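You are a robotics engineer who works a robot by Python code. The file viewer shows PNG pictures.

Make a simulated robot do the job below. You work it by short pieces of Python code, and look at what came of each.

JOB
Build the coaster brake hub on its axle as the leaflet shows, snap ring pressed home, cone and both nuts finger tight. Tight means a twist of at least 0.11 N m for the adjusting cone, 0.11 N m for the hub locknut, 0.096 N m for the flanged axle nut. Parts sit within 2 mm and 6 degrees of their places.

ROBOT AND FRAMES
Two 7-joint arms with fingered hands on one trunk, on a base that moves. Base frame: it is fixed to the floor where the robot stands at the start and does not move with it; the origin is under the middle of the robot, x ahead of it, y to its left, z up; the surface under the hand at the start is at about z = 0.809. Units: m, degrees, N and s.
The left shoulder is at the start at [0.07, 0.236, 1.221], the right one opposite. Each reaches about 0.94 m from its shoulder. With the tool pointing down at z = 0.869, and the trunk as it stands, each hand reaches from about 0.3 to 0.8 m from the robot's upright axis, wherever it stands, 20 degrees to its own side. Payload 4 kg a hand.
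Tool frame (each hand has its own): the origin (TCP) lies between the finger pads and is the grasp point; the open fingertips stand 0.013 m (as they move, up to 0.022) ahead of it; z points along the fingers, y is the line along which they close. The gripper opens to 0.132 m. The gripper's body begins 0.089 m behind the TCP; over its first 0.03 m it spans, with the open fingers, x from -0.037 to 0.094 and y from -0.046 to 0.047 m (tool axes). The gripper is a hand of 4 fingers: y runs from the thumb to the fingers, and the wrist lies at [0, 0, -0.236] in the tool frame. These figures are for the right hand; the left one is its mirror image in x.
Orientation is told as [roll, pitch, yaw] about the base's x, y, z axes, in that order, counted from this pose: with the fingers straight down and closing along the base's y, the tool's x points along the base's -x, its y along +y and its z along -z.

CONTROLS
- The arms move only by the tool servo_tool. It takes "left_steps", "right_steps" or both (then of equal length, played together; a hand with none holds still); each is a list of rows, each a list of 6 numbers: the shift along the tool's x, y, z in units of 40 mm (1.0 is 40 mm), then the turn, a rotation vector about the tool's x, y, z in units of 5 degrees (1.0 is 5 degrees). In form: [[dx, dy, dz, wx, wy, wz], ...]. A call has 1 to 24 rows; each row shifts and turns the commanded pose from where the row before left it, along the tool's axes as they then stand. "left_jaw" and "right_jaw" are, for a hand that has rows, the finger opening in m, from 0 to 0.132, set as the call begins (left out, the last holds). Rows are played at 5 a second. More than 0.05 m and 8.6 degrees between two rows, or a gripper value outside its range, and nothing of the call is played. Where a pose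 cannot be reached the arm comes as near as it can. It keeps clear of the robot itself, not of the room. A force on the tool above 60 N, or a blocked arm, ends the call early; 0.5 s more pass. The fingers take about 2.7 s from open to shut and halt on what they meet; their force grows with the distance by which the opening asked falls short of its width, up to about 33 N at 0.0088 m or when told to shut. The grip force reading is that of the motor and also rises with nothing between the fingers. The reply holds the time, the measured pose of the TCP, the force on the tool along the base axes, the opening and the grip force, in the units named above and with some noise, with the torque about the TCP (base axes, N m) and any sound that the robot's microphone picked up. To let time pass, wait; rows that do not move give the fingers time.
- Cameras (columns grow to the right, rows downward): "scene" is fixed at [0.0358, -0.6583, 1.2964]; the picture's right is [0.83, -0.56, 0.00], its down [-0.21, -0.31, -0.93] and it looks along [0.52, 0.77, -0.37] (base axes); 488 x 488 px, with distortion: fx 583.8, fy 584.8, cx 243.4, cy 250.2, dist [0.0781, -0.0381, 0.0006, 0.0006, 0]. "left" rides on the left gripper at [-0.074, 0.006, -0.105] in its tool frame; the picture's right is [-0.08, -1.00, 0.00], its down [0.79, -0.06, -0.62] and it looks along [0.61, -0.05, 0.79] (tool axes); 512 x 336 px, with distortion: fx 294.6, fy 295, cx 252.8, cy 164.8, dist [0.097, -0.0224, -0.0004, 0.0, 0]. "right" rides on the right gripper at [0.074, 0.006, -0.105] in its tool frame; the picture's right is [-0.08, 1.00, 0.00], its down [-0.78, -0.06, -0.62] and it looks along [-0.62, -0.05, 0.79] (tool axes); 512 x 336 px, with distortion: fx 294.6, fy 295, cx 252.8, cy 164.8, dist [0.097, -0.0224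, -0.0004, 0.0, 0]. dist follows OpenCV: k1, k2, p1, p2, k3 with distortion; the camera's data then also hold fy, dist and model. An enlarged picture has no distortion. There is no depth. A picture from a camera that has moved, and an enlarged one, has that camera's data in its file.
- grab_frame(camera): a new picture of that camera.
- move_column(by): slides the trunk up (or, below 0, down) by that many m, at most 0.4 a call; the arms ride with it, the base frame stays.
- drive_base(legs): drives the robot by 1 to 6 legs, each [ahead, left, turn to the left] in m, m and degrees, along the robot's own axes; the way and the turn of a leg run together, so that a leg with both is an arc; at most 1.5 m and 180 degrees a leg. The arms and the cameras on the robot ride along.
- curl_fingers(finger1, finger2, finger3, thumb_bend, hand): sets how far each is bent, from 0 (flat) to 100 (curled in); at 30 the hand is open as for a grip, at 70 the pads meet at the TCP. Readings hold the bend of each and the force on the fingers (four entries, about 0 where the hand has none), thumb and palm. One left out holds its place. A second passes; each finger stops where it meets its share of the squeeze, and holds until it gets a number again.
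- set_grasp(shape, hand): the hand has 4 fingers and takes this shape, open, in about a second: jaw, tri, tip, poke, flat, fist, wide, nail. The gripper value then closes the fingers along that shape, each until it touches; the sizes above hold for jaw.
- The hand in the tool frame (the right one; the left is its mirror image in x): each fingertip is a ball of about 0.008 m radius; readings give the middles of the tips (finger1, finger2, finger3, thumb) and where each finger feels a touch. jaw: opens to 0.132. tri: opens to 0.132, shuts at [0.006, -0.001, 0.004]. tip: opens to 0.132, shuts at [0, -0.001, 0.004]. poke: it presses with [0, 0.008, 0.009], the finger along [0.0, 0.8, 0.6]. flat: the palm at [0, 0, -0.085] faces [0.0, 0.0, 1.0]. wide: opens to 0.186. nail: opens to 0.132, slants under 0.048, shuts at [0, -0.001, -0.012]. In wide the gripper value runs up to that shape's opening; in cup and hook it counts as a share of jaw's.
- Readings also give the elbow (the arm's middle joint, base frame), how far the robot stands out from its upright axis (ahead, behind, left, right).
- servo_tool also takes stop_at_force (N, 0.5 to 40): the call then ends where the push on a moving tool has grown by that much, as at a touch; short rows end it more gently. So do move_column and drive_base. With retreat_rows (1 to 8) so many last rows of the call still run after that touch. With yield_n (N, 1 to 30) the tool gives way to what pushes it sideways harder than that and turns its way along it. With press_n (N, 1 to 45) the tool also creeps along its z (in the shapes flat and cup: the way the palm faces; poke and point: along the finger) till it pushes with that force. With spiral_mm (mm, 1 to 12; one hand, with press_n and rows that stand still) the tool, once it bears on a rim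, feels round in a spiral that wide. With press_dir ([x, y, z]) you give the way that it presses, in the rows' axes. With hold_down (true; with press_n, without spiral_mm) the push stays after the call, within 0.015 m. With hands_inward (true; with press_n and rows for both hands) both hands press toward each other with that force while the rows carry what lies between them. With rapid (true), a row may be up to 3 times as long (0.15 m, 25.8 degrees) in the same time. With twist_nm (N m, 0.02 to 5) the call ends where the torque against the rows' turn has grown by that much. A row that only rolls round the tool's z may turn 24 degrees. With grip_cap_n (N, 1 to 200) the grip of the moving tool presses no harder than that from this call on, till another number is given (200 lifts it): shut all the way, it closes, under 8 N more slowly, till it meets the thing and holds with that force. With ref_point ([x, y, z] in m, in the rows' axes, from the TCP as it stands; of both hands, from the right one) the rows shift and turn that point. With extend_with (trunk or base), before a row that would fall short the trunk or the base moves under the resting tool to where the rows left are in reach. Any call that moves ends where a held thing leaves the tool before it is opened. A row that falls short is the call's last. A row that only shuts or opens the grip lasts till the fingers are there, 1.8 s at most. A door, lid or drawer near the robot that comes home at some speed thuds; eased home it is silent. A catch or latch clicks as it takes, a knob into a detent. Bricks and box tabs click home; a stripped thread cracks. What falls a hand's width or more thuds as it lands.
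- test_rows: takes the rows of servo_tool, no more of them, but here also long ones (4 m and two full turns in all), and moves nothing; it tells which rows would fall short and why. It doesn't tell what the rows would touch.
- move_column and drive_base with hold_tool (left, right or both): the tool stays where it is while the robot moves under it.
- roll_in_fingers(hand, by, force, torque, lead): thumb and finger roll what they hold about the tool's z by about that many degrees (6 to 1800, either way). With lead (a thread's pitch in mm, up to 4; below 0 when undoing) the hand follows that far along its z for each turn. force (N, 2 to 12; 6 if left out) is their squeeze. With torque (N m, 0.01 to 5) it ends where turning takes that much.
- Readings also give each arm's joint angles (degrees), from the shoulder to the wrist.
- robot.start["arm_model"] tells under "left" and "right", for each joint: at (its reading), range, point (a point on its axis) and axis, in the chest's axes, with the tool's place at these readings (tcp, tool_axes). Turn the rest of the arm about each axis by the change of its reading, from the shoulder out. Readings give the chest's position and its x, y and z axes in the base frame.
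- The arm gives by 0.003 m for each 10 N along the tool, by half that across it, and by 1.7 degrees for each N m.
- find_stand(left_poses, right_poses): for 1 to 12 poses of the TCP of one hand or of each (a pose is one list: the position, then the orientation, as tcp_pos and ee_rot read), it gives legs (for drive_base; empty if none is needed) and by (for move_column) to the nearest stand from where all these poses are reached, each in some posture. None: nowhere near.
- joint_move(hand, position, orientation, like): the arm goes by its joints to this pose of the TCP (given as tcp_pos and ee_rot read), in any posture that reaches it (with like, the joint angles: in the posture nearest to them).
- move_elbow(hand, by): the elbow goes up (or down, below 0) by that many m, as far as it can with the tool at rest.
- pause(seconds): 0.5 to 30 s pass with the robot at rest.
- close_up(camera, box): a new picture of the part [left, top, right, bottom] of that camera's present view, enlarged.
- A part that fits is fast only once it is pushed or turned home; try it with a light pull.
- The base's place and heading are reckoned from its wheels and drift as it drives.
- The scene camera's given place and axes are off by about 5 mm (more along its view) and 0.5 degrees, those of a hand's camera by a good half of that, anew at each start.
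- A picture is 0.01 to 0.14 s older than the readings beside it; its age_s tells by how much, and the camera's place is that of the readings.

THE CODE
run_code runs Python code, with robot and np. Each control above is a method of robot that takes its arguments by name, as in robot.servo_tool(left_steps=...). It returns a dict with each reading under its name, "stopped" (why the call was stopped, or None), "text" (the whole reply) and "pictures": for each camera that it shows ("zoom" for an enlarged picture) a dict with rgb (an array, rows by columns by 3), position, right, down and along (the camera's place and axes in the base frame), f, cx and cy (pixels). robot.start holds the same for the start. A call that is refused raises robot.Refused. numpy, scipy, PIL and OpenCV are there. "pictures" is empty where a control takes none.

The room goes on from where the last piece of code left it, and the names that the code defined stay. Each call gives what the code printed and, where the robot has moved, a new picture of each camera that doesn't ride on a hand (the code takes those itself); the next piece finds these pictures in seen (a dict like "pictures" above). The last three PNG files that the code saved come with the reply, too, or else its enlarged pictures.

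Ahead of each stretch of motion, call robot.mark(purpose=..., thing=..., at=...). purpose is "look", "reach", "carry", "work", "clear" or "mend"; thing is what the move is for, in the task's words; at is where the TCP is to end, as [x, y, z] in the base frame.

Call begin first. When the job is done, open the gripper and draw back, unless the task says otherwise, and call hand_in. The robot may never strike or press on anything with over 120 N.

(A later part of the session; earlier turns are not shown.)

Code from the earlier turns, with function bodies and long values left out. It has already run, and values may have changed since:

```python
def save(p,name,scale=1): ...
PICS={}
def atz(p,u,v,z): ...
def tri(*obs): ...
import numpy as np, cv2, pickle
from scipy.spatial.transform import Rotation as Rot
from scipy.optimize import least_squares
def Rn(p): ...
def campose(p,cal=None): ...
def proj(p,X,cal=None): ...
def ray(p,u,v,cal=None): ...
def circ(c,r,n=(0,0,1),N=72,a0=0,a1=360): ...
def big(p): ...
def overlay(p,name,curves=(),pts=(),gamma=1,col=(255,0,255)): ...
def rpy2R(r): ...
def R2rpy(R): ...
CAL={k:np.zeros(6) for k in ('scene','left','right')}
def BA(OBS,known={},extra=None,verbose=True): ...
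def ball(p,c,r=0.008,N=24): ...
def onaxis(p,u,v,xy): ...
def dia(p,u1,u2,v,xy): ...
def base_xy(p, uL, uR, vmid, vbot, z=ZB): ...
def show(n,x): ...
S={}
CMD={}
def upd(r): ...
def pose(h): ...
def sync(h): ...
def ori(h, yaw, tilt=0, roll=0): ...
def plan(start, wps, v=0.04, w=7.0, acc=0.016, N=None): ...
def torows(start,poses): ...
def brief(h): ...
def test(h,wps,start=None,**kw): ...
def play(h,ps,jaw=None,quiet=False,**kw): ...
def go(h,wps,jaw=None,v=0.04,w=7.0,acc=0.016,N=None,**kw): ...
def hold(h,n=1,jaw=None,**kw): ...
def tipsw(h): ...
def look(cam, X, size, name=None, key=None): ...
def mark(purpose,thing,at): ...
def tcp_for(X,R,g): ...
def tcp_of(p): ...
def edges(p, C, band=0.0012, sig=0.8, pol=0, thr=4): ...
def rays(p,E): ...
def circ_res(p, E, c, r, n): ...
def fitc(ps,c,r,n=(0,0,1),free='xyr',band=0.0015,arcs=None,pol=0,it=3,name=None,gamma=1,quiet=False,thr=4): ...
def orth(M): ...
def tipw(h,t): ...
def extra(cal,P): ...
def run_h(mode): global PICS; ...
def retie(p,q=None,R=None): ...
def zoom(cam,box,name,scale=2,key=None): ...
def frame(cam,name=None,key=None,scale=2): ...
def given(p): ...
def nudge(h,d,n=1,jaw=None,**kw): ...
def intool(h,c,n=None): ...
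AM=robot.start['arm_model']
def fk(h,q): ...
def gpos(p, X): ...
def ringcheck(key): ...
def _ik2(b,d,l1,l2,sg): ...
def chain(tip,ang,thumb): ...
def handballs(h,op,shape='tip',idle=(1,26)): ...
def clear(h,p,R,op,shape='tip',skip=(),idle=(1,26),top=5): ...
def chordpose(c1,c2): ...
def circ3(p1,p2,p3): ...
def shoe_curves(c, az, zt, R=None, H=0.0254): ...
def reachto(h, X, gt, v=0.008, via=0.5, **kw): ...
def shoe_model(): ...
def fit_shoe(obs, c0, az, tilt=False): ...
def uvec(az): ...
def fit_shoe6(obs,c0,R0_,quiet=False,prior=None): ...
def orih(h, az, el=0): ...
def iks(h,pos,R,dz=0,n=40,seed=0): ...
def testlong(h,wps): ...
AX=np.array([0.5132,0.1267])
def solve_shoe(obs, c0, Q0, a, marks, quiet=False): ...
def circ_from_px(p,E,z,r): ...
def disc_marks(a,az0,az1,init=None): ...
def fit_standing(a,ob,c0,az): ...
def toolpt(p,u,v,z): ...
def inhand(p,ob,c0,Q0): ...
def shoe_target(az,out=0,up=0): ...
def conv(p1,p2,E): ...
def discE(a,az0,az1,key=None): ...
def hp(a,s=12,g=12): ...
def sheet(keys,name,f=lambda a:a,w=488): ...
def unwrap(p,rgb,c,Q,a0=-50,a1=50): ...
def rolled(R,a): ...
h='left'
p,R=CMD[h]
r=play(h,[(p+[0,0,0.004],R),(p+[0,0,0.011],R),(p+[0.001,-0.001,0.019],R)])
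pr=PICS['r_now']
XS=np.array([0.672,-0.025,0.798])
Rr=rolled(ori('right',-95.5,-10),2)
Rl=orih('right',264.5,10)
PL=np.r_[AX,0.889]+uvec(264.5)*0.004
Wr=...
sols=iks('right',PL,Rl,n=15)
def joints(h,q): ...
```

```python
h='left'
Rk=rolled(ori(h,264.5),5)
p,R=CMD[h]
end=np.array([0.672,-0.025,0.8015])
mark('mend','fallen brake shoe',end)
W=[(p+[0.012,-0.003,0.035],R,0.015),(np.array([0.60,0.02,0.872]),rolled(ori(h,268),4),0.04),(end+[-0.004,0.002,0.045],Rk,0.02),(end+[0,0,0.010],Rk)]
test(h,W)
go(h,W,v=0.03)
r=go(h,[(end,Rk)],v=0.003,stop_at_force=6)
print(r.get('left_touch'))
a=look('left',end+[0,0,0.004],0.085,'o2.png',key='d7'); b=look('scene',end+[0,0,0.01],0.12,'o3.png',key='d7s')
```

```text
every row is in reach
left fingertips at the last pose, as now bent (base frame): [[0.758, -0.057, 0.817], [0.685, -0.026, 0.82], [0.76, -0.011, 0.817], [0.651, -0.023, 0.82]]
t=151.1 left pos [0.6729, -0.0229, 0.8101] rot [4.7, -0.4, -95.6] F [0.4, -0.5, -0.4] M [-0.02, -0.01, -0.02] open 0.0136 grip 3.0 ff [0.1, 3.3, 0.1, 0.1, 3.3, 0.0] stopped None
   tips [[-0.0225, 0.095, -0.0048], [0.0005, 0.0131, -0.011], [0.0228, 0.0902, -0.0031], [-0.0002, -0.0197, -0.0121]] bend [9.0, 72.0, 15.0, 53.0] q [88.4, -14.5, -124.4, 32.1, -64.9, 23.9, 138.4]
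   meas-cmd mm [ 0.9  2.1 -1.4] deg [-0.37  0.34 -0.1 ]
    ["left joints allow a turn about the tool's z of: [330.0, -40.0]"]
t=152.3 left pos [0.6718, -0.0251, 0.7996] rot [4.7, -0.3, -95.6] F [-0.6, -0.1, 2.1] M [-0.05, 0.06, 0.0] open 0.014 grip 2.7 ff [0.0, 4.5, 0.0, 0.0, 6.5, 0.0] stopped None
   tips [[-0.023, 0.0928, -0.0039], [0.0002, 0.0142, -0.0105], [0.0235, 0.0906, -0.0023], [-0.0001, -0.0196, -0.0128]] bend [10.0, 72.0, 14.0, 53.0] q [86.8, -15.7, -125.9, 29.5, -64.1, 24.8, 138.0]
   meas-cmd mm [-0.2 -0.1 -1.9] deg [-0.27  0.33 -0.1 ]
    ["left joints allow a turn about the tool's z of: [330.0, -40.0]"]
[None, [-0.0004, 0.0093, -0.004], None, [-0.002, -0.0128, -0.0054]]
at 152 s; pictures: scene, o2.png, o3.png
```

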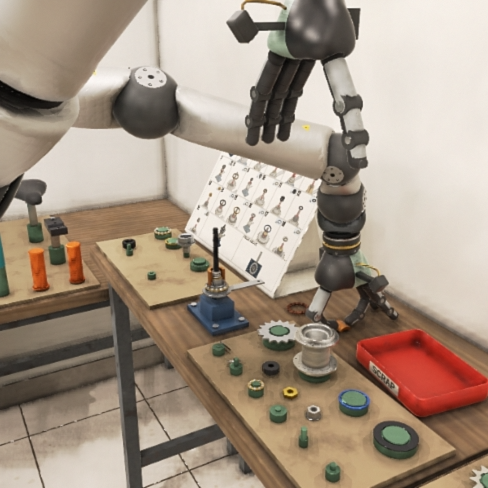

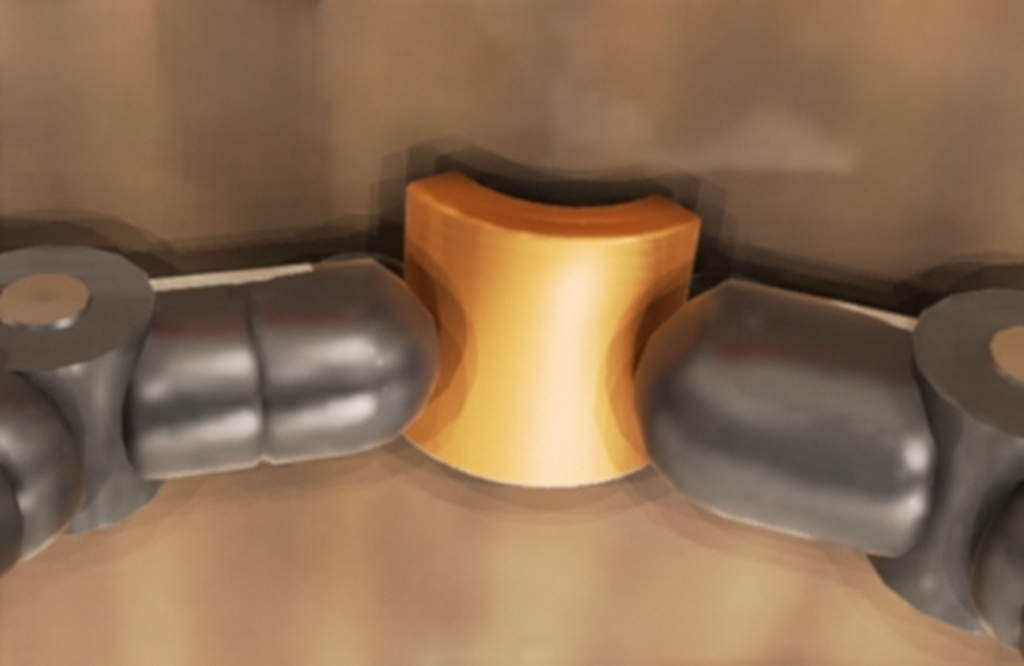

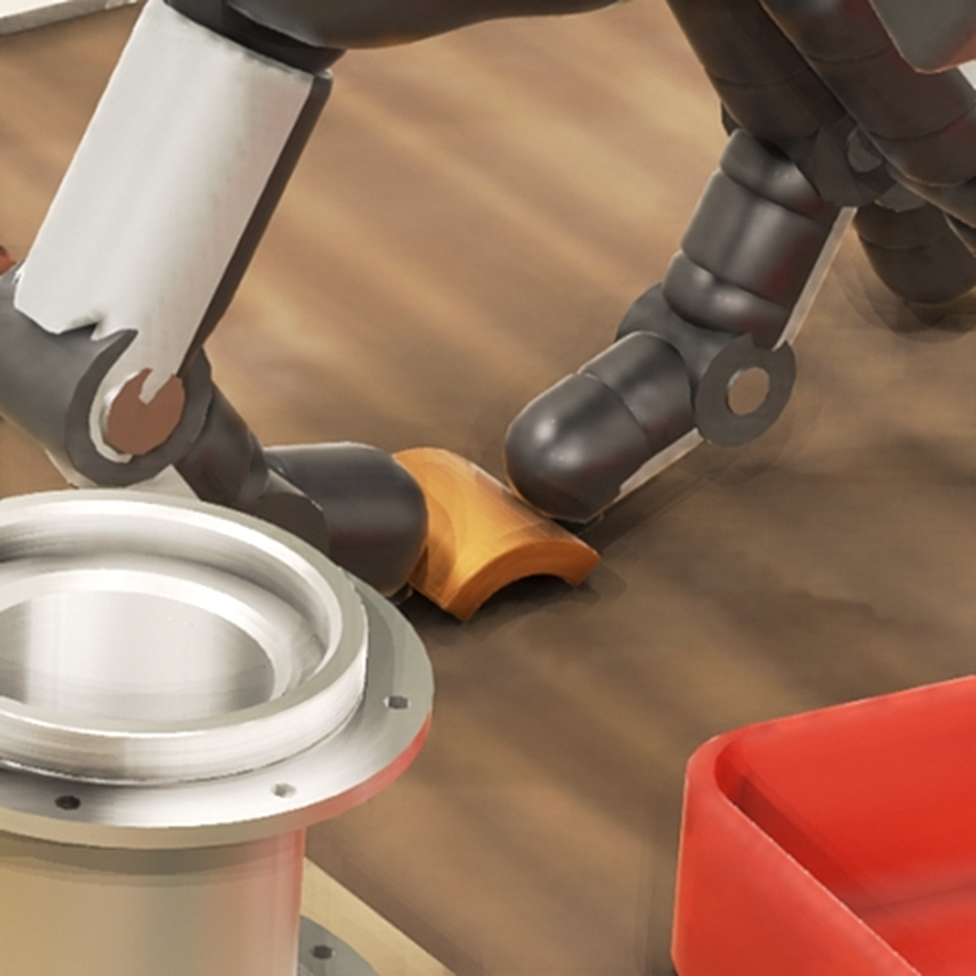

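```python
def play2(PS,jaws={},quiet=False,**kw):
    n=max(len(v) for v in PS.values())
    PS={k:list(v)+[v[-1]]*(n-len(v)) for k,v in PS.items()}
    nch=-(-n//24); size=-(-n//nch); r=None
    for i in range(0,n,size):
        args={}
        for k,v in PS.items():
            args[k+'_steps']=torows(CMD[k],v[i:i+size])
            if k in jaws and i==0: args[k+'_jaw']=jaws[k]
        r=robot.servo_tool(**args,**kw); upd(r)
        if r['stopped']:
            print('STOPPED',r['stopped'])
            for k in PS: sync(k)
            break
        for k,v in PS.items(): CMD[k]=(np.array(v[i:i+size][-1][0]),v[i:i+size][-1][1])
    for k in PS: brief(k)
    print([l for l in r['text'].split('\n') if 'short' in l or 'heard' in l])
    return r
def test2(PS):
    n=max(len(v) for v in PS.values())
    PS={k:list(v)+[v[-1]]*(n-len(v)) for k,v in PS.items()}
    idx=sorted(set(np.linspace(0,n-1,min(n,24)).round().astype(int)))
    print(robot.test_rows(**{k+'_steps':torows(CMD[k],[v[i] for i in idx]) for k,v in PS.items()})['text'])
mark('clear','fallen brake shoe',CMD['left'][0]+[0,0,0.05])
r=hold('left',2,jaw=0.027)
b=look('scene',XS+[0,0,0.01],0.12,'o3.png',key='d8s')
p,R=CMD['left']
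CLp=np.array([0.512,0.501,0.822])
WL=[(p+[0,0,0.035],R,0.015),(np.array([0.62,0.02,0.93]),ori('left',260),0.04),(np.array([0.555,0.12,1.02]),ori('left',245),0.05),(np.array([0.52,0.32,0.98]),ori('left',220),0.08),(CLp+[0,-0.004,0.08],ori('left',200),0.03),(CLp+[0,0,0.045],ori('left',200))]
PLs=plan(CMD['left'],WL,v=0.045)
print(len(PLs))
for p_,R_ in PLs[::2]: print(p_.round(3),clear('left',p_,R_,0.03,'nail',top=1))
```

```text
t=154.2 left pos [0.6713, -0.0248, 0.7994] rot [4.6, -0.1, -95.6] F [0.3, 0.0, 4.3] M [0.02, 0.07, -0.01] open 0.0298 grip 0.1 ff [0.0, 0.1, 0.0, 0.0, 3.2, 0.0] stopped None
   tips [[-0.0235, 0.1024, -0.0117], [0.0, 0.0209, -0.0112], [0.023, 0.103, -0.0117], [0.001, -0.0263, -0.0132]] bend [2.0, 67.0, 1.0, 46.0] q [86.8, -15.7, -125.9, 29.6, -64.2, 24.9, 137.9]
   meas-cmd mm [-0.7  0.2 -2.1] deg [-0.06  0.41 -0.1 ]
    ["left joints allow a turn about the tool's z of: [330.0, -40.0]"]
21
[ 0.672 -0.025  0.813] [('board', np.float64(-2.7), 'idle26')]
[ 0.666 -0.02   0.848] [('board', np.float64(31.1), 'idle26')]
[0.637 0.005 0.899] [('board', np.float64(79.0), 'idle26')]
[0.604 0.044 0.952] [('axle', np.float64(64.2), 'th')]
[0.567 0.103 1.002] [('axle', np.float64(37.2), 'th')]
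[0.544 0.185 1.007] [('leaf', np.float64(69.7), 'idle1')]
[0.529 0.269 0.99 ] [('axle', np.float64(80.0), 'idle26')]
[0.519 0.352 0.964] [('leaf', np.float64(104.0), 'idle1')]
[0.515 0.432 0.93 ] [('drivertop', np.float64(60.8), 'idle26')]
[0.512 0.492 0.899] [('drivertop', np.float64(43.1), 'idle26')]
[0.512 0.501 0.867] [('drivertop', np.float64(21.0), 'idle1')]
at 154 s; pictures: scene, o3.png
```

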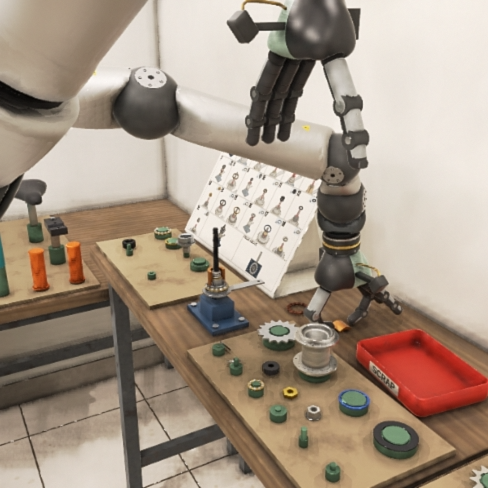

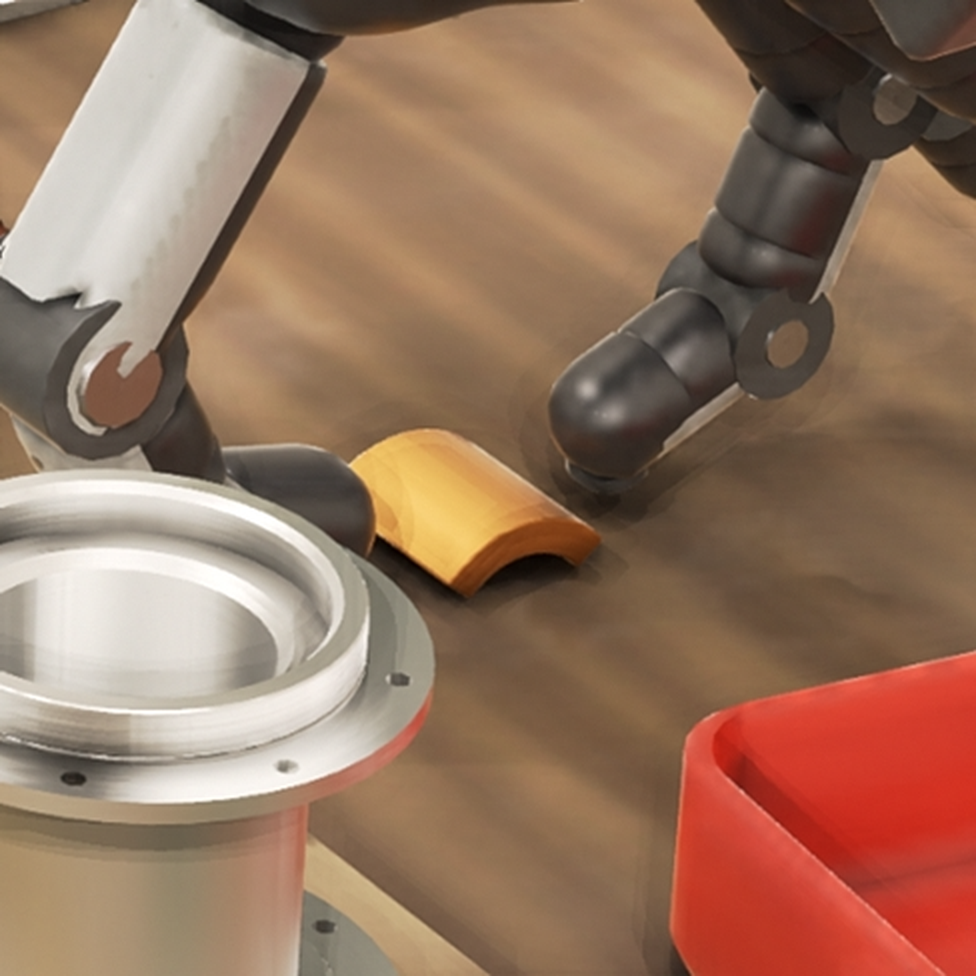

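```python
a=look('left',XS+[0,0,0.005],0.085,'o1.png',key='d8')
Rr=rolled(ori('right',-95.5,-10),2)
hovR=XS+[0.001,0.005,0.028]
WR=[(np.array([0.58,-0.115,1.01]),ori('right',-55,-4),0.08),(hovR+[-0.008,-0.004,0.05],rolled(ori('right',-92,-10),2),0.03),(hovR,Rr)]
PRs=[CMD['right']]*8+plan(CMD['right'],WR,v=0.042,w=7.5)
print(len(PRs))
test2({'left':PLs,'right':PRs})
```

```text
25
right hand would fall short: row 23, 24 (row 23: joint 2, 3 at its end (1 is at the shoulder); short by 0.012 m and 1.0 degrees; no clear posture reaches the last pose from here; it does with the base 0.071 m ahead and -0.071 to the left; it does with the tool turned by [-3.0, -29.0, 5.0] degrees about the base axes; with extend_with the robot looks for a place from which the rows are in reach)
left fingertips at the last pose, as now bent (base frame): [[0.526, 0.398, 0.877], [0.521, 0.482, 0.876], [0.57, 0.412, 0.877], [0.504, 0.527, 0.878]]
right fingertips at the last pose, as now bent (base frame): [[0.749, -0.005, 0.821], [0.747, -0.027, 0.825], [0.745, -0.05, 0.829], [0.599, -0.013, 0.821]]
at 154 s; pictures: scene, o1.png
```

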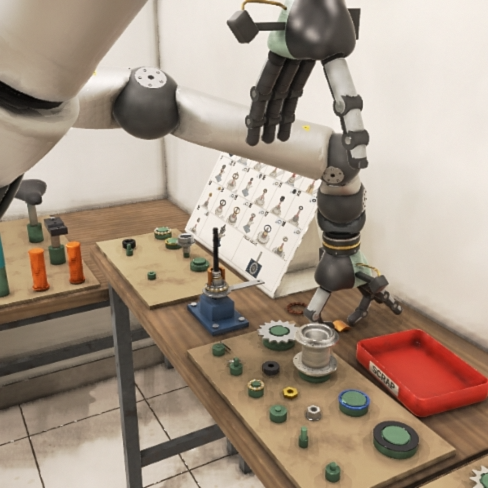

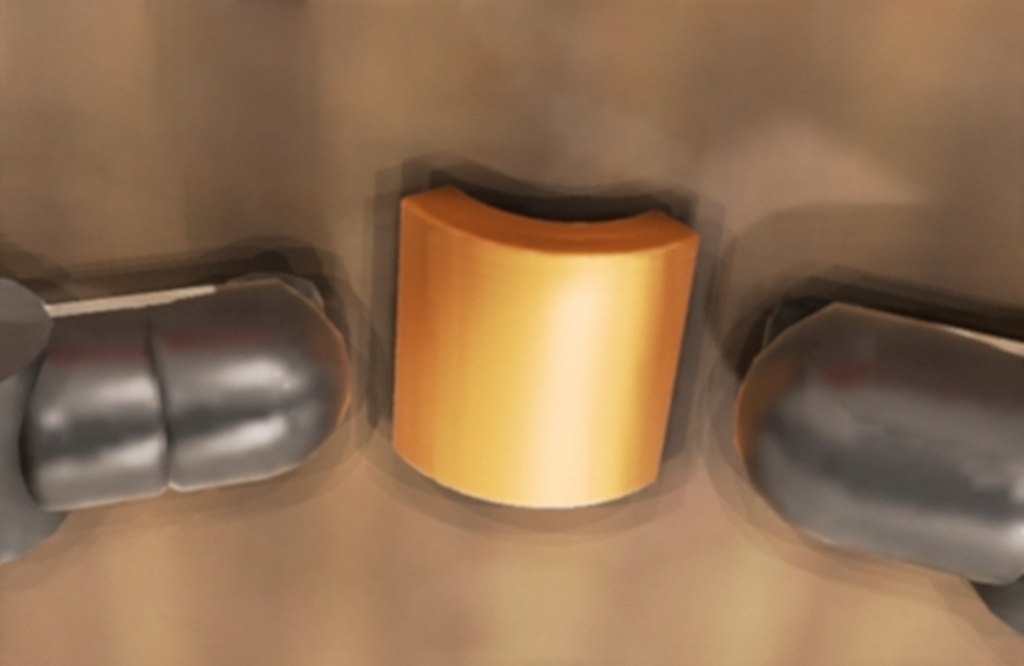

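```python
for name,pos,yaw,tl,dz in [('as is',XS,-95.5,-10,0),('trunk -.08',XS,-95.5,-10,-0.08),('trunk -.15',XS,-95.5,-10,-0.15),('yaw-85',XS,-85,-10,0),('tilt7',XS,-95.5,-7,0),('y-55',XS+[-0.008,-0.03,0],-95.5,-10,0),('yaw-50',XS,-50,-10,0)]:
    print(name,iks('right',pos,rolled(ori('right',yaw,tl),2),dz=dz,n=8))
from scipy.spatial.transform import Rotation
def eul(R): return np.degrees(Rot.from_matrix(R@np.diag([-1,1,-1.])).as_euler('xyz'))
print(eul(pose('left')[1]),S['left_ee_rot'])
print(robot.find_stand(right_poses=[list(XS)+list(eul(Rr)),list(PL)+list(eul(Rl))]))
```

```text
as is [([82.0, -23.0, 140.0, 16.0, 57.0, 57.0, -97.0], 0.0)]
trunk -.08 [([90.0, -23.0, 137.0, 16.0, 72.0, 55.0, -85.0], 0.0)]
trunk -.15 [([98.0, -23.0, 143.0, 19.0, 78.0, 60.0, -83.0], 0.0)]
yaw-85 [([81.0, -23.0, 130.0, 13.0, 64.0, 49.0, -99.0], 0.0)]
tilt7 [([82.0, -22.0, 134.0, 15.0, 62.0, 49.0, -92.0], 1.0)]
y-55 [([87.0, -18.0, -142.0, 27.0, -68.0, 36.0, 148.0], 5.0), ([81.0, -22.0, 119.0, 13.0, 72.0, 39.0, -82.0], 1.0)]
yaw-50 [([87.0, -10.0, -119.0, 37.0, -69.0, 10.0, 102.0], 13.0)]
[  4.6  -0.1 -95.6] [4.6, -0.1, -95.6]
{'stopped': None, 'text': 'legs: [[0.075, 0.15, 0.0]]\nby: 0.0', 'legs': [[0.075, 0.15, 0.0]], 'by': 0.0, 'pictures': {}}
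at 154 s; pictures: scene
```

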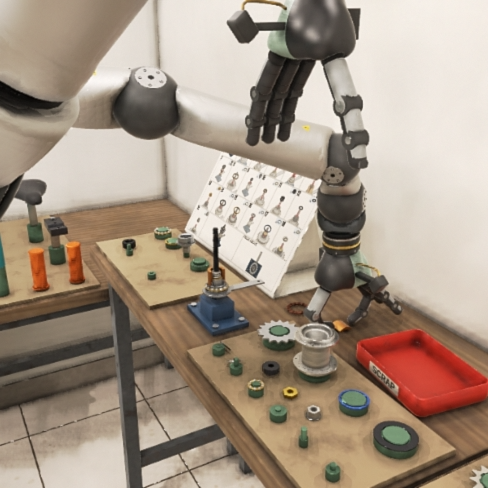

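```python
XS2=np.array([0.660,-0.042,0.798])
Rr=rolled(ori('right',-62,-10),2)
print(iks('right',XS2,Rr,n=6))
testlong('left',[(XS2+[0,0,0.004],rolled(ori('left',298),4))])
hovR=XS2+0.005*uvec(118)+[0,0,0.028]
WR=[(np.array([0.57,-0.115,1.01]),ori('right',-38,-4),0.08),(hovR+[-0.008,-0.004,0.05],rolled(ori('right',-60,-10),2),0.03),(hovR,Rr)]
PRs=[CMD['right']]*8+plan(CMD['right'],WR+[(XS2,Rr),(XS2+[0,0,0.06],Rr),(np.array([0.60,0.02,0.93]),ori('right',-80,40)),(PL+uvec(264.5)*0.035+[0,0,0.02],orih('right',264.5,12)),(PL,Rl)],v=0.045,w=8)
test2({'left':PLs,'right':PRs})
```

```text
[([88.0, -7.0, -119.0, 42.0, -71.0, 9.0, 115.0], 13.0)]
every row is in reach
left fingertips at the last pose, as now bent (base frame): [[0.76, -0.015, 0.818], [0.678, -0.033, 0.812], [0.739, 0.026, 0.818], [0.635, -0.055, 0.811]]
every row is in reach
left fingertips at the last pose, as now bent (base frame): [[0.526, 0.398, 0.877], [0.521, 0.482, 0.876], [0.57, 0.412, 0.877], [0.504, 0.527, 0.878]]
right fingertips at the last pose, as now bent (base frame): [[0.587, 0.125, 0.912], [0.587, 0.121, 0.89], [0.587, 0.117, 0.867], [0.439, 0.135, 0.889]]
at 154 s; pictures: scene
```

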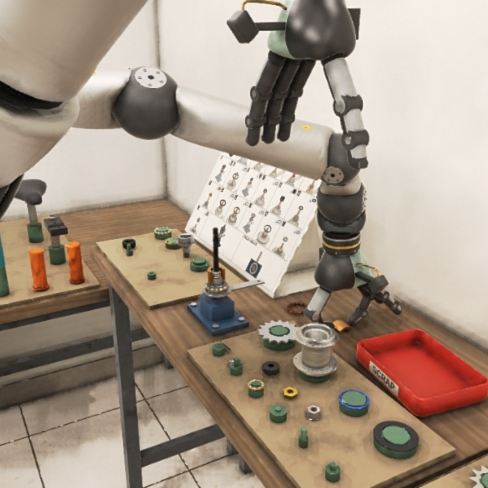

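```python
h='left'
mark('mend','fallen brake shoe',XS2+[0,0,0.004])
p,R=CMD[h]; R2=rolled(ori(h,264.5),2.5)
r=play(h,[(p+[0,0,-0.0003],R2)]*4,jaw=0.0,grip_cap_n=4)
print(r.get('left_touch'))
if 0.012<S['left_opening']<0.02:
    R3=rolled(ori(h,298),5); e_=np.array([XS2[0],XS2[1],0.8022])
    r=go(h,[(p+[-0.002,-0.003,0.007],rolled(ori(h,270),5),0.003),(e_+[0.001,0.001,0.006],rolled(ori(h,295),5),0.003),(e_,R3)],v=0.006,w=5)
    a=look('left',XS2+[0,0,0.005],0.085,'o1.png',key='d9')
    mark('clear','fallen brake shoe',e_+[0,0,0.05])
    r=hold(h,2,jaw=0.027)
    a=look('left',XS2+[0,0,0.005],0.085,'o2.png',key='d10'); b=look('scene',XS2+[0,0,0.01],0.12,'o3.png',key='d10s')
```

```text
t=155.5 left pos [0.671, -0.0252, 0.7987] rot [2.0, -0.1, -95.6] F [0.4, 0.3, 0.6] M [-0.01, -0.02, 0.0] open 0.0154 grip 3.9 ff [0.0, 3.6, 0.0, 0.0, 3.3, 0.0] stopped None
   tips [[-0.0232, 0.0989, -0.0073], [-0.0005, 0.0133, -0.0108], [0.0224, 0.0973, -0.0078], [0.0004, -0.0202, -0.0129]] bend [7.0, 72.0, 7.0, 52.0] q [84.4, -21.9, -140.1, 18.8, -62.0, 40.5, 139.1]
   meas-cmd mm [-1.  -0.2 -2.5] deg [-0.05  0.51 -0.1 ]
    ["left joints allow a turn about the tool's z of: [320.0, -30.0]"]
[None, [0.0014, 0.0087, -0.0049], None, [0.0001, -0.0138, -0.0076]]
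t=157.8 left pos [0.6602, -0.0422, 0.7991] rot [4.5, 0.2, -62.2] F [0.1, -0.3, 0.5] M [-0.01, -0.06, -0.01] open 0.014 grip 3.4 ff [0.4, 4.8, 0.0, 0.0, 5.2, 0.0] stopped None
   tips [[-0.0231, 0.0871, -0.0011], [-0.0005, 0.0133, -0.0108], [0.0232, 0.0892, -0.0004], [0.0004, -0.0202, -0.0129]] bend [17.0, 72.0, 14.0, 52.0] q [84.4, -23.5, -135.0, 20.4, -65.6, 32.4, 172.3]
   meas-cmd mm [ 0.2 -0.2 -3.1] deg [-0.06  0.54 -0.2 ]
    ["left joints allow a turn about the tool's z of: [360.0, 0.0]"]
t=159.9 left pos [0.659, -0.0424, 0.8004] rot [4.4, 0.2, -62.2] F [-1.6, -0.1, 0.3] M [0.0, 0.02, -0.04] open 0.0265 grip 0.1 ff [0.0, 0.0, 0.0, 0.0, 0.1, 0.0] stopped None
   tips [[-0.023, 0.1024, -0.0117], [-0.0001, 0.0203, -0.0103], [0.023, 0.1018, -0.012], [-0.0004, -0.0232, -0.0134]] bend [1.0, 67.0, 1.0, 50.0] q [84.5, -23.2, -134.0, 20.8, -66.1, 31.5, 171.8]
   meas-cmd mm [-1.  -0.4 -1.8] deg [-0.1   0.62 -0.2 ]
    ["left joints allow a turn about the tool's z of: [360.0, 0.0]"]
at 160 s; pictures: scene, o1.png, o2.png, o3.png
```

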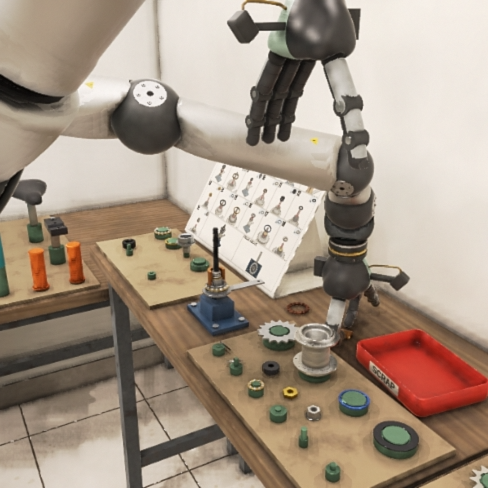

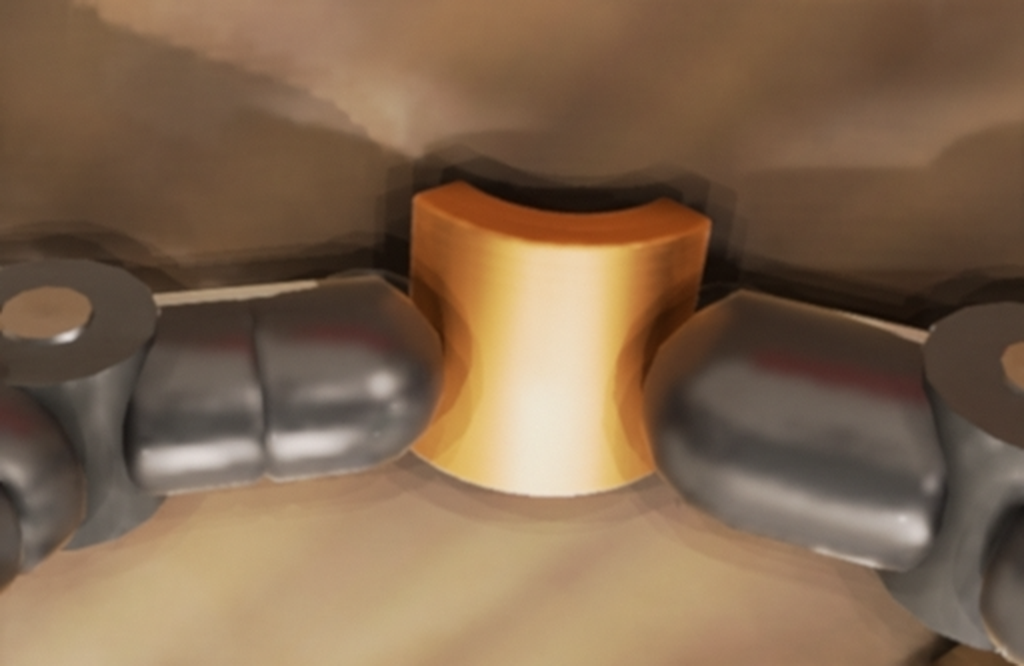

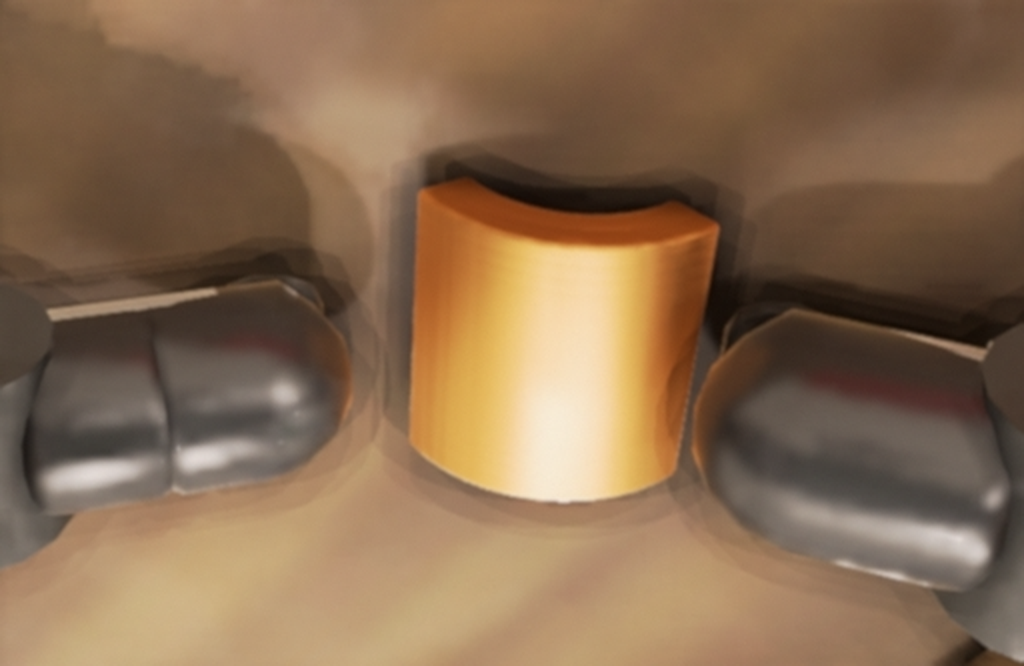

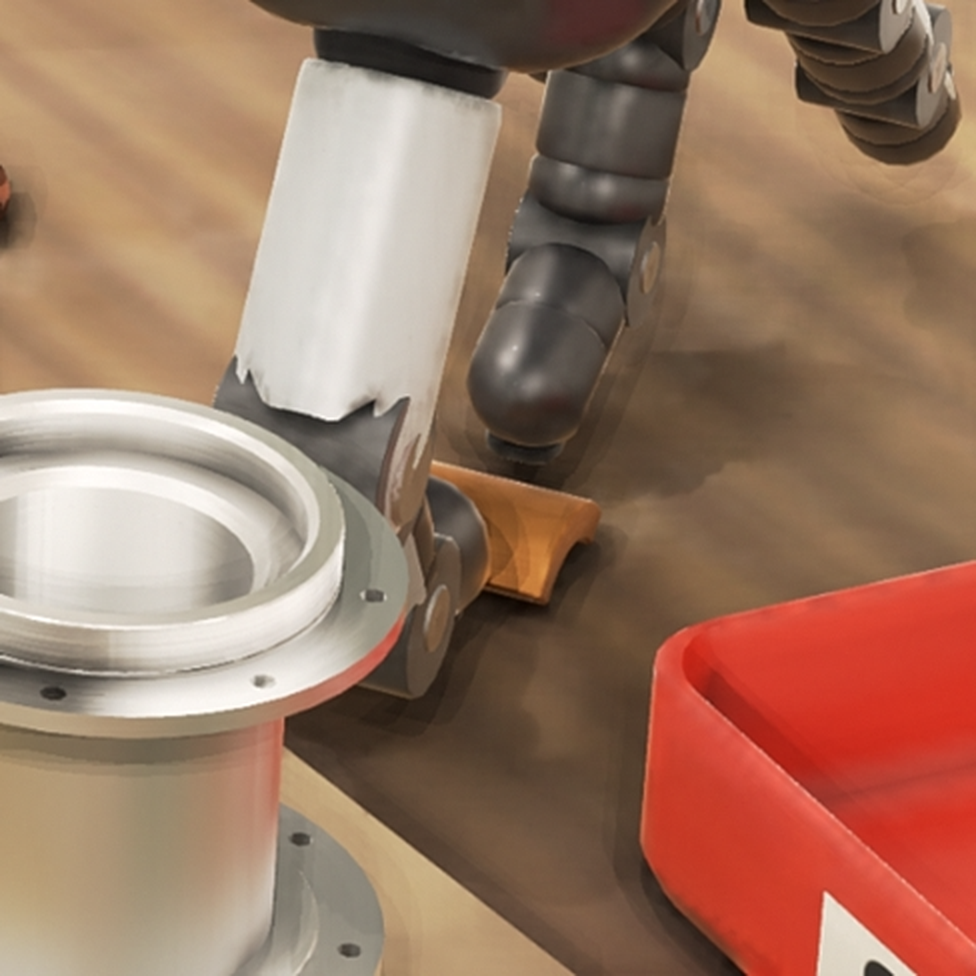

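```python
a=PICS['d10']
Qf=np.array([[0,0,1],-uvec(28),uvec(298)]).T
cc,QQ=fit_shoe6([(a,'oR',418,192),(a,'iR',466,178),(a,'iL',674,201),(a,'oL',719,229),(a,'oRb',410,441),(a,'oLb',675,470)],XS2+uvec(298)*0.0127,Qf,prior=np.array([0,0,0,.5,.5,0]))
mid=cc+QQ@[0.00628,0,-0.0127]; azT=np.degrees(np.arctan2(-QQ[1,2],-QQ[0,2])); print(mid,azT)
p,R=CMD['left']
WL=[(p+[0,0.001,0.035],rolled(ori('left',296),4),0.015),(np.array([0.615,0.02,0.935]),ori('left',275),0.04),(np.array([0.555,0.12,1.025]),ori('left',252),0.05),(np.array([0.52,0.32,0.98]),ori('left',222),0.08),(CLp+[0,-0.004,0.08],ori('left',202),0.03),(CLp+[0,0,0.045],ori('left',200))]
PLs=plan(CMD['left'],WL,v=0.045,w=8)
print(min(clear('left',p_,R_,0.03,'nail',top=1)[0][1] for p_,R_ in PLs[3:]))
Rr=rolled(ori('right',azT-180,-10),2)
hovR=np.r_[mid[:2],0.798]+0.005*uvec(azT)+[0,0,0.024]
WR=[(np.array([0.57,-0.115,1.01]),ori('right',-38,-4),0.08),(hovR+[-0.008,-0.004,0.05],rolled(ori('right',-60,-10),2),0.03),(hovR,Rr)]
PRs=[CMD['right']]*9+plan(CMD['right'],WR,v=0.042,w=7.5)
print(len(PLs),len(PRs)); test2({'left':PLs,'right':PRs})
```

```text
centre [ 0.6632 -0.0562  0.7963] u [-0.003  0.007  1.   ] top [ 0.461 -0.887  0.008] res 0.36
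[ 0.6573 -0.0449  0.8025] 117.46116217992589
21.0
21 23
every row is in reach
left fingertips at the last pose, as now bent (base frame): [[0.527, 0.398, 0.877], [0.521, 0.482, 0.875], [0.57, 0.414, 0.877], [0.506, 0.523, 0.878]]
right fingertips at the last pose, as now bent (base frame): [[0.711, 0.014, 0.818], [0.721, -0.006, 0.822], [0.732, -0.026, 0.826], [0.589, -0.075, 0.817]]
at 160 s; pictures: scene
```

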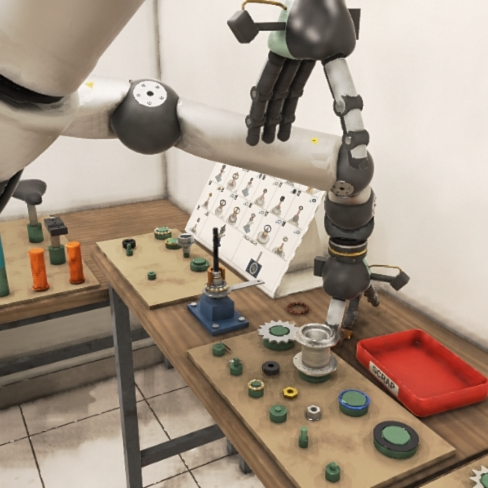

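```python
mark('mend','fallen brake shoe',hovR)
upd(robot.set_grasp(shape='nail',hand='right'))
r=play2({'left':PLs,'right':PRs},{'right':0.030})
a=look('right',mid+[0,0,0.006],0.085,'o1.png',key='e1'); b=look('scene',mid+[0,0,0.015],0.10,'o2.png',key='e1s')
c=look('left',CLp,0.085,'o3.png',key='cl1')
```

```text
t=166.7 left pos [0.5127, 0.5017, 0.8658] rot [0.0, -0.5, -160.1] F [-0.2, -0.7, -0.2] M [0.01, 0.02, 0.0] open 0.0265 grip 0.1 ff [0.0, 0.0, 0.0, 0.1, 0.0, 0.1] stopped None
   tips [[-0.023, 0.1024, -0.0117], [-0.0001, 0.0203, -0.0103], [0.023, 0.1018, -0.012], [-0.0004, -0.0232, -0.0134]] bend [1.0, 67.0, 1.0, 50.0] q [112.9, 63.2, -131.5, 86.2, -70.2, 11.6, 41.1]
   meas-cmd mm [ 0.7  0.7 -1.2] deg [-0.17  0.47 -0.1 ]
    ["left joints allow a turn about the tool's z of: [210.0, -130.0]", "right joints allow a turn about the tool's z of: [60.0, -310.0]"]
t=166.7 right pos [0.656, -0.0389, 0.8254] rot [2.3, -10.2, -63.0] F [0.7, 0.1, 0.2] M [0.0, 0.02, 0.01] open 0.0314 grip 0.1 ff [0.0, 0.1, 0.0, 0.1, 0.0, 0.0] stopped None
   tips [[0.0227, 0.103, -0.0117], [0.0001, 0.023, -0.011], [-0.0223, 0.1024, -0.0119], [0.0, -0.0252, -0.0116]] bend [1.0, 66.0, 1.0, 50.0] q [96.5, -6.1, -127.8, 54.9, -65.1, 17.0, 126.9]
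   meas-cmd mm [1.  1.6 3.4] deg [-0.06 -0.33 -0.06]
    ["left joints allow a turn about the tool's z of: [210.0, -130.0]", "right joints allow a turn about the tool's z of: [60.0, -310.0]"]
[]
at 167 s; pictures: scene, o1.png, o2.png, o3.png
```

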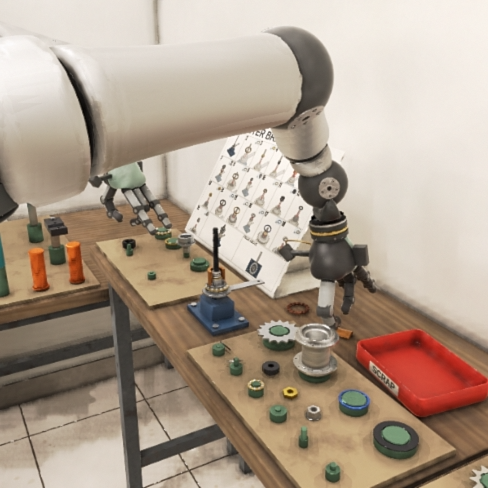

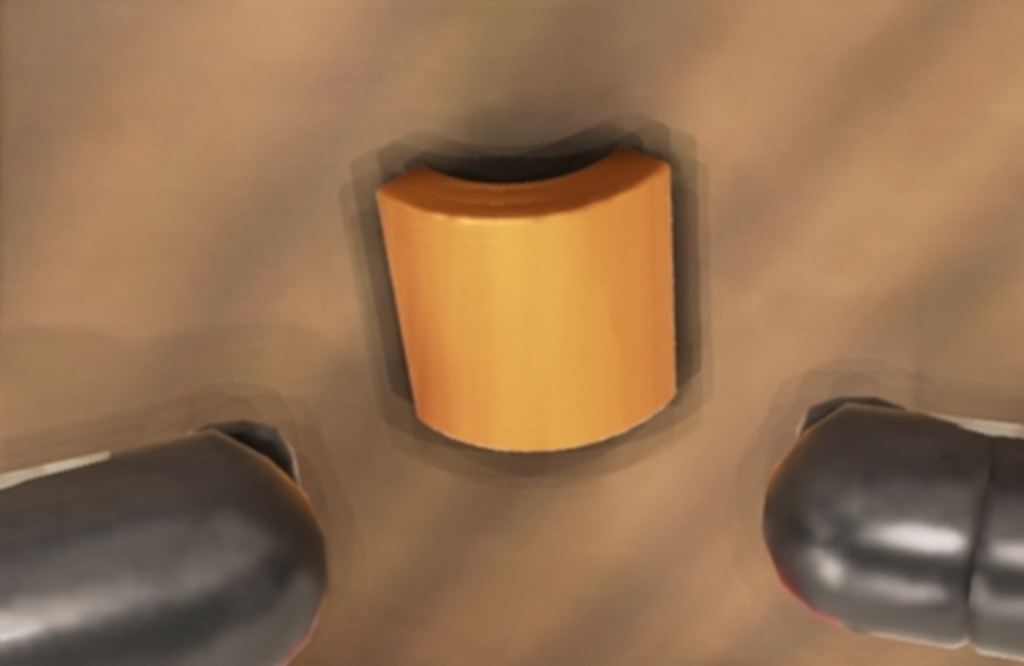

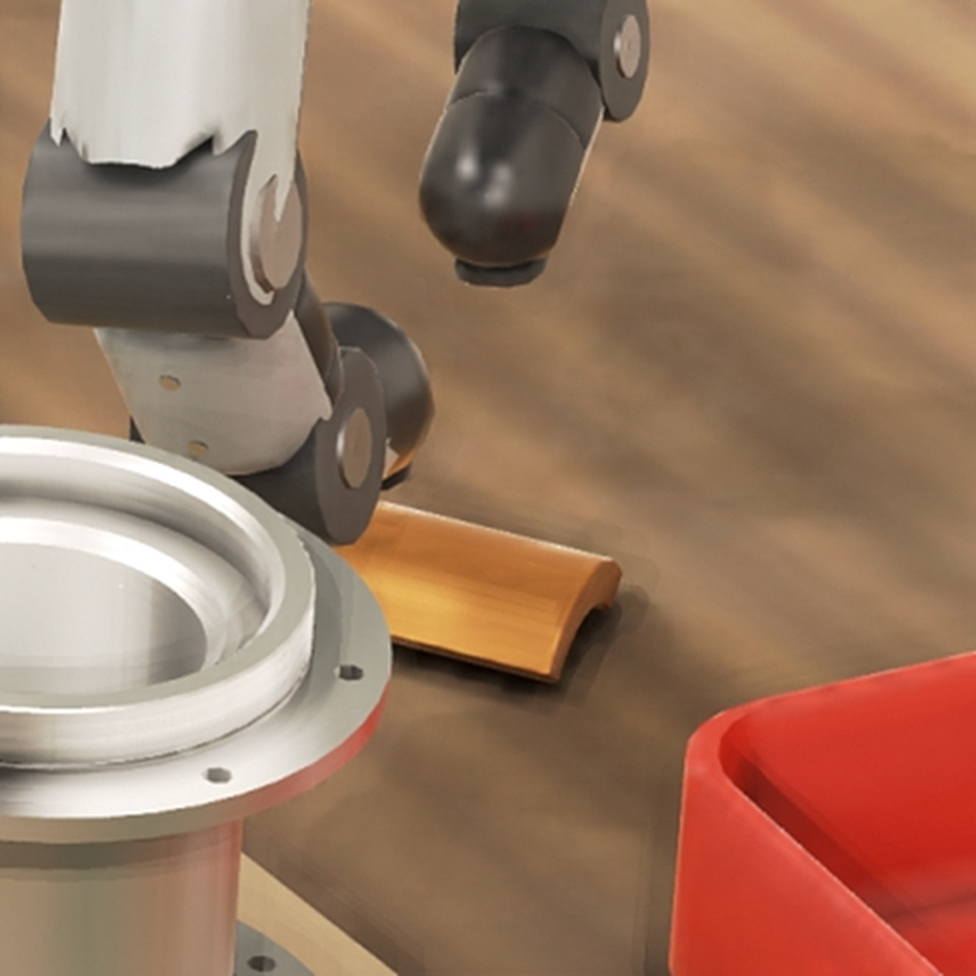

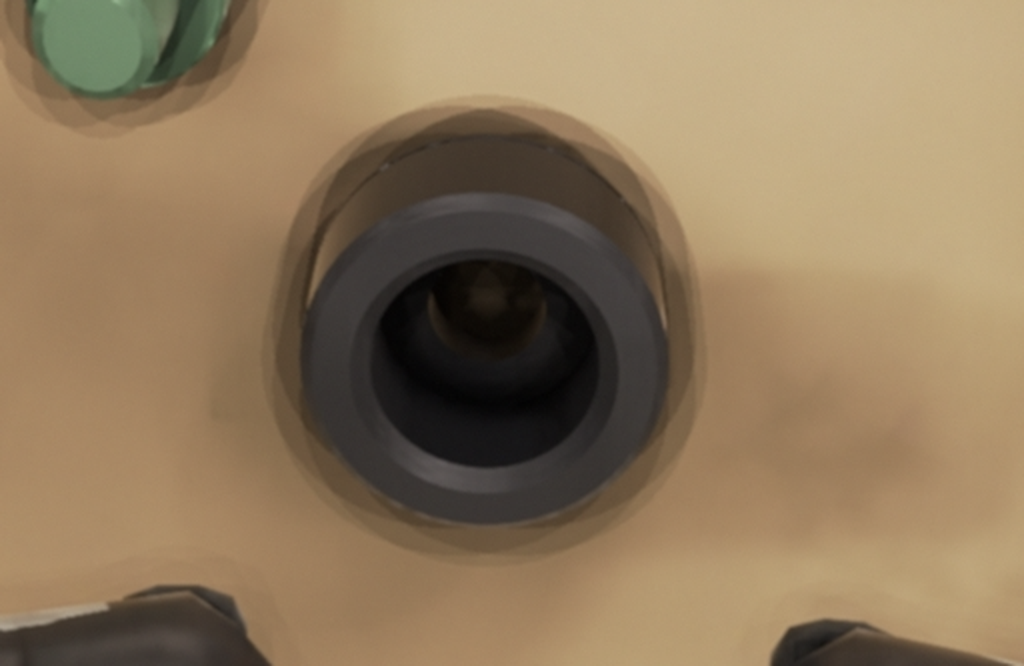

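```python
h='right'
a=PICS['e1']
Qf=np.array([[0,0,1],uvec(27.5),uvec(117.5)]).T; print(np.linalg.det(Qf))
cc,QQ=fit_shoe6([(a,'oL',669,164),(a,'iL',626,149),(a,'oR',377,194),(a,'iR',422,167),(a,'oLb',676,394),(a,'oRb',417,416)],mid+uvec(117.5)*0.0127-[0,0,0.00628],Qf,prior=np.array([0,0,0,.5,.5,0]))
mid2=cc+QQ@[0.00628,0,-0.0127]; print(mid2,np.degrees(np.arctan2(QQ[1,2],QQ[0,2])))
T=tipsw(h)
overlay(a,'o1.png',[cc+m@QQ.T for m in shoe_model()]+[ball(a,T[1],0.008,48),ball(a,T[3],0.0095,48)])
b=PICS['e1s']
overlay(b,'o2.png',[cc+m@QQ.T for m in shoe_model()]+[ball(b,T[1],0.008,48),ball(b,T[3],0.0095,48)])
```

```text
1.0
centre [ 0.6531 -0.0316  0.7972] u [ 0.005 -0.006  1.   ] top [-0.456  0.89   0.007] res 0.27
[ 0.6589 -0.0429  0.8034] 117.11537193426916
at 167 s; pictures: o1.png, o2.png
```

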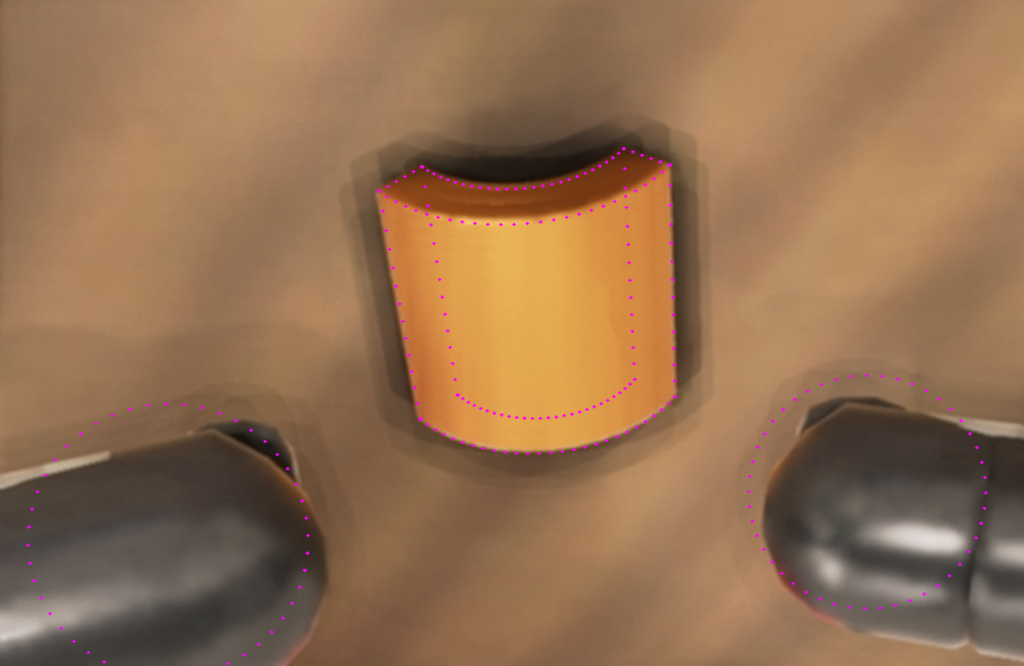

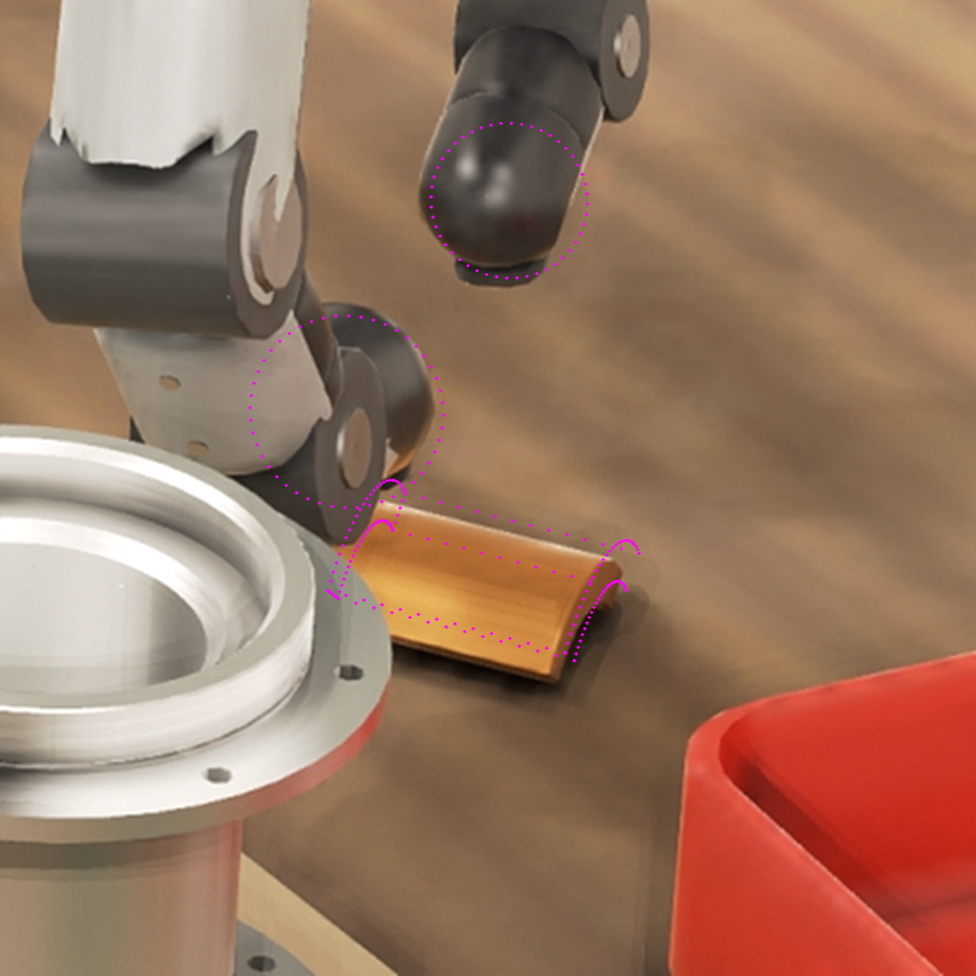

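```python
a=PICS['e1']; T=tipsw(h)
old=CAL['right'].copy()
tgt=[proj(a,T[1])+[16,22],proj(a,T[3])+[18,22]]
o_=np.array(a['position']); far=[o_+0.45*(np.array(a['along'])+i*np.array(a['right'])+j*np.array(a['down'])) for i in (-.5,0,.5) for j in (-.4,0,.3)]
farpx=[proj(a,X) for X in far]
def f(x):
    CAL['right']=x; a.pop('_R',None)
    r=[(proj(a,T[1])-tgt[0])/14.7*5,(proj(a,T[3])-tgt[1])/14.7*5]+[(proj(a,X)-u)/3.8*0.5 for X,u in zip(far,farpx)]+[(x-old)*np.array([100,100,100,200,200,200])]
    return np.concatenate([np.ravel(v) for v in r])
s_=least_squares(f,old,x_scale=0.001); f(s_.x); print(old,CAL['right'],np.abs(s_.fun).max())
cc,QQ=fit_shoe6([(a,'oL',669,164),(a,'iL',626,149),(a,'oR',377,194),(a,'iR',422,167),(a,'oLb',676,394),(a,'oRb',417,416)],cc,QQ,prior=np.array([0,0,0,.5,.5,0]))
mid2=cc+QQ@[0.00628,0,-0.0127]; print(mid2,np.degrees(np.arctan2(QQ[1,2],QQ[0,2])))
overlay(a,'o1.png',[cc+m@QQ.T for m in shoe_model()]+[ball(a,T[1],0.008,48),ball(a,T[3],0.0095,48)])
```

```text
[ 0.0003  0.0015 -0.0016  0.0012  0.001   0.0007] [-0.0036  0.0042 -0.0013 -0.0003 -0.001   0.0004] 0.3954162218815933
centre [ 0.6515 -0.0307  0.7966] u [ 0.008 -0.01   1.   ] top [-0.456  0.89   0.012] res 0.21
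[ 0.6574 -0.0421  0.8027] 117.16196017794596
at 167 s; pictures: o1.png
```

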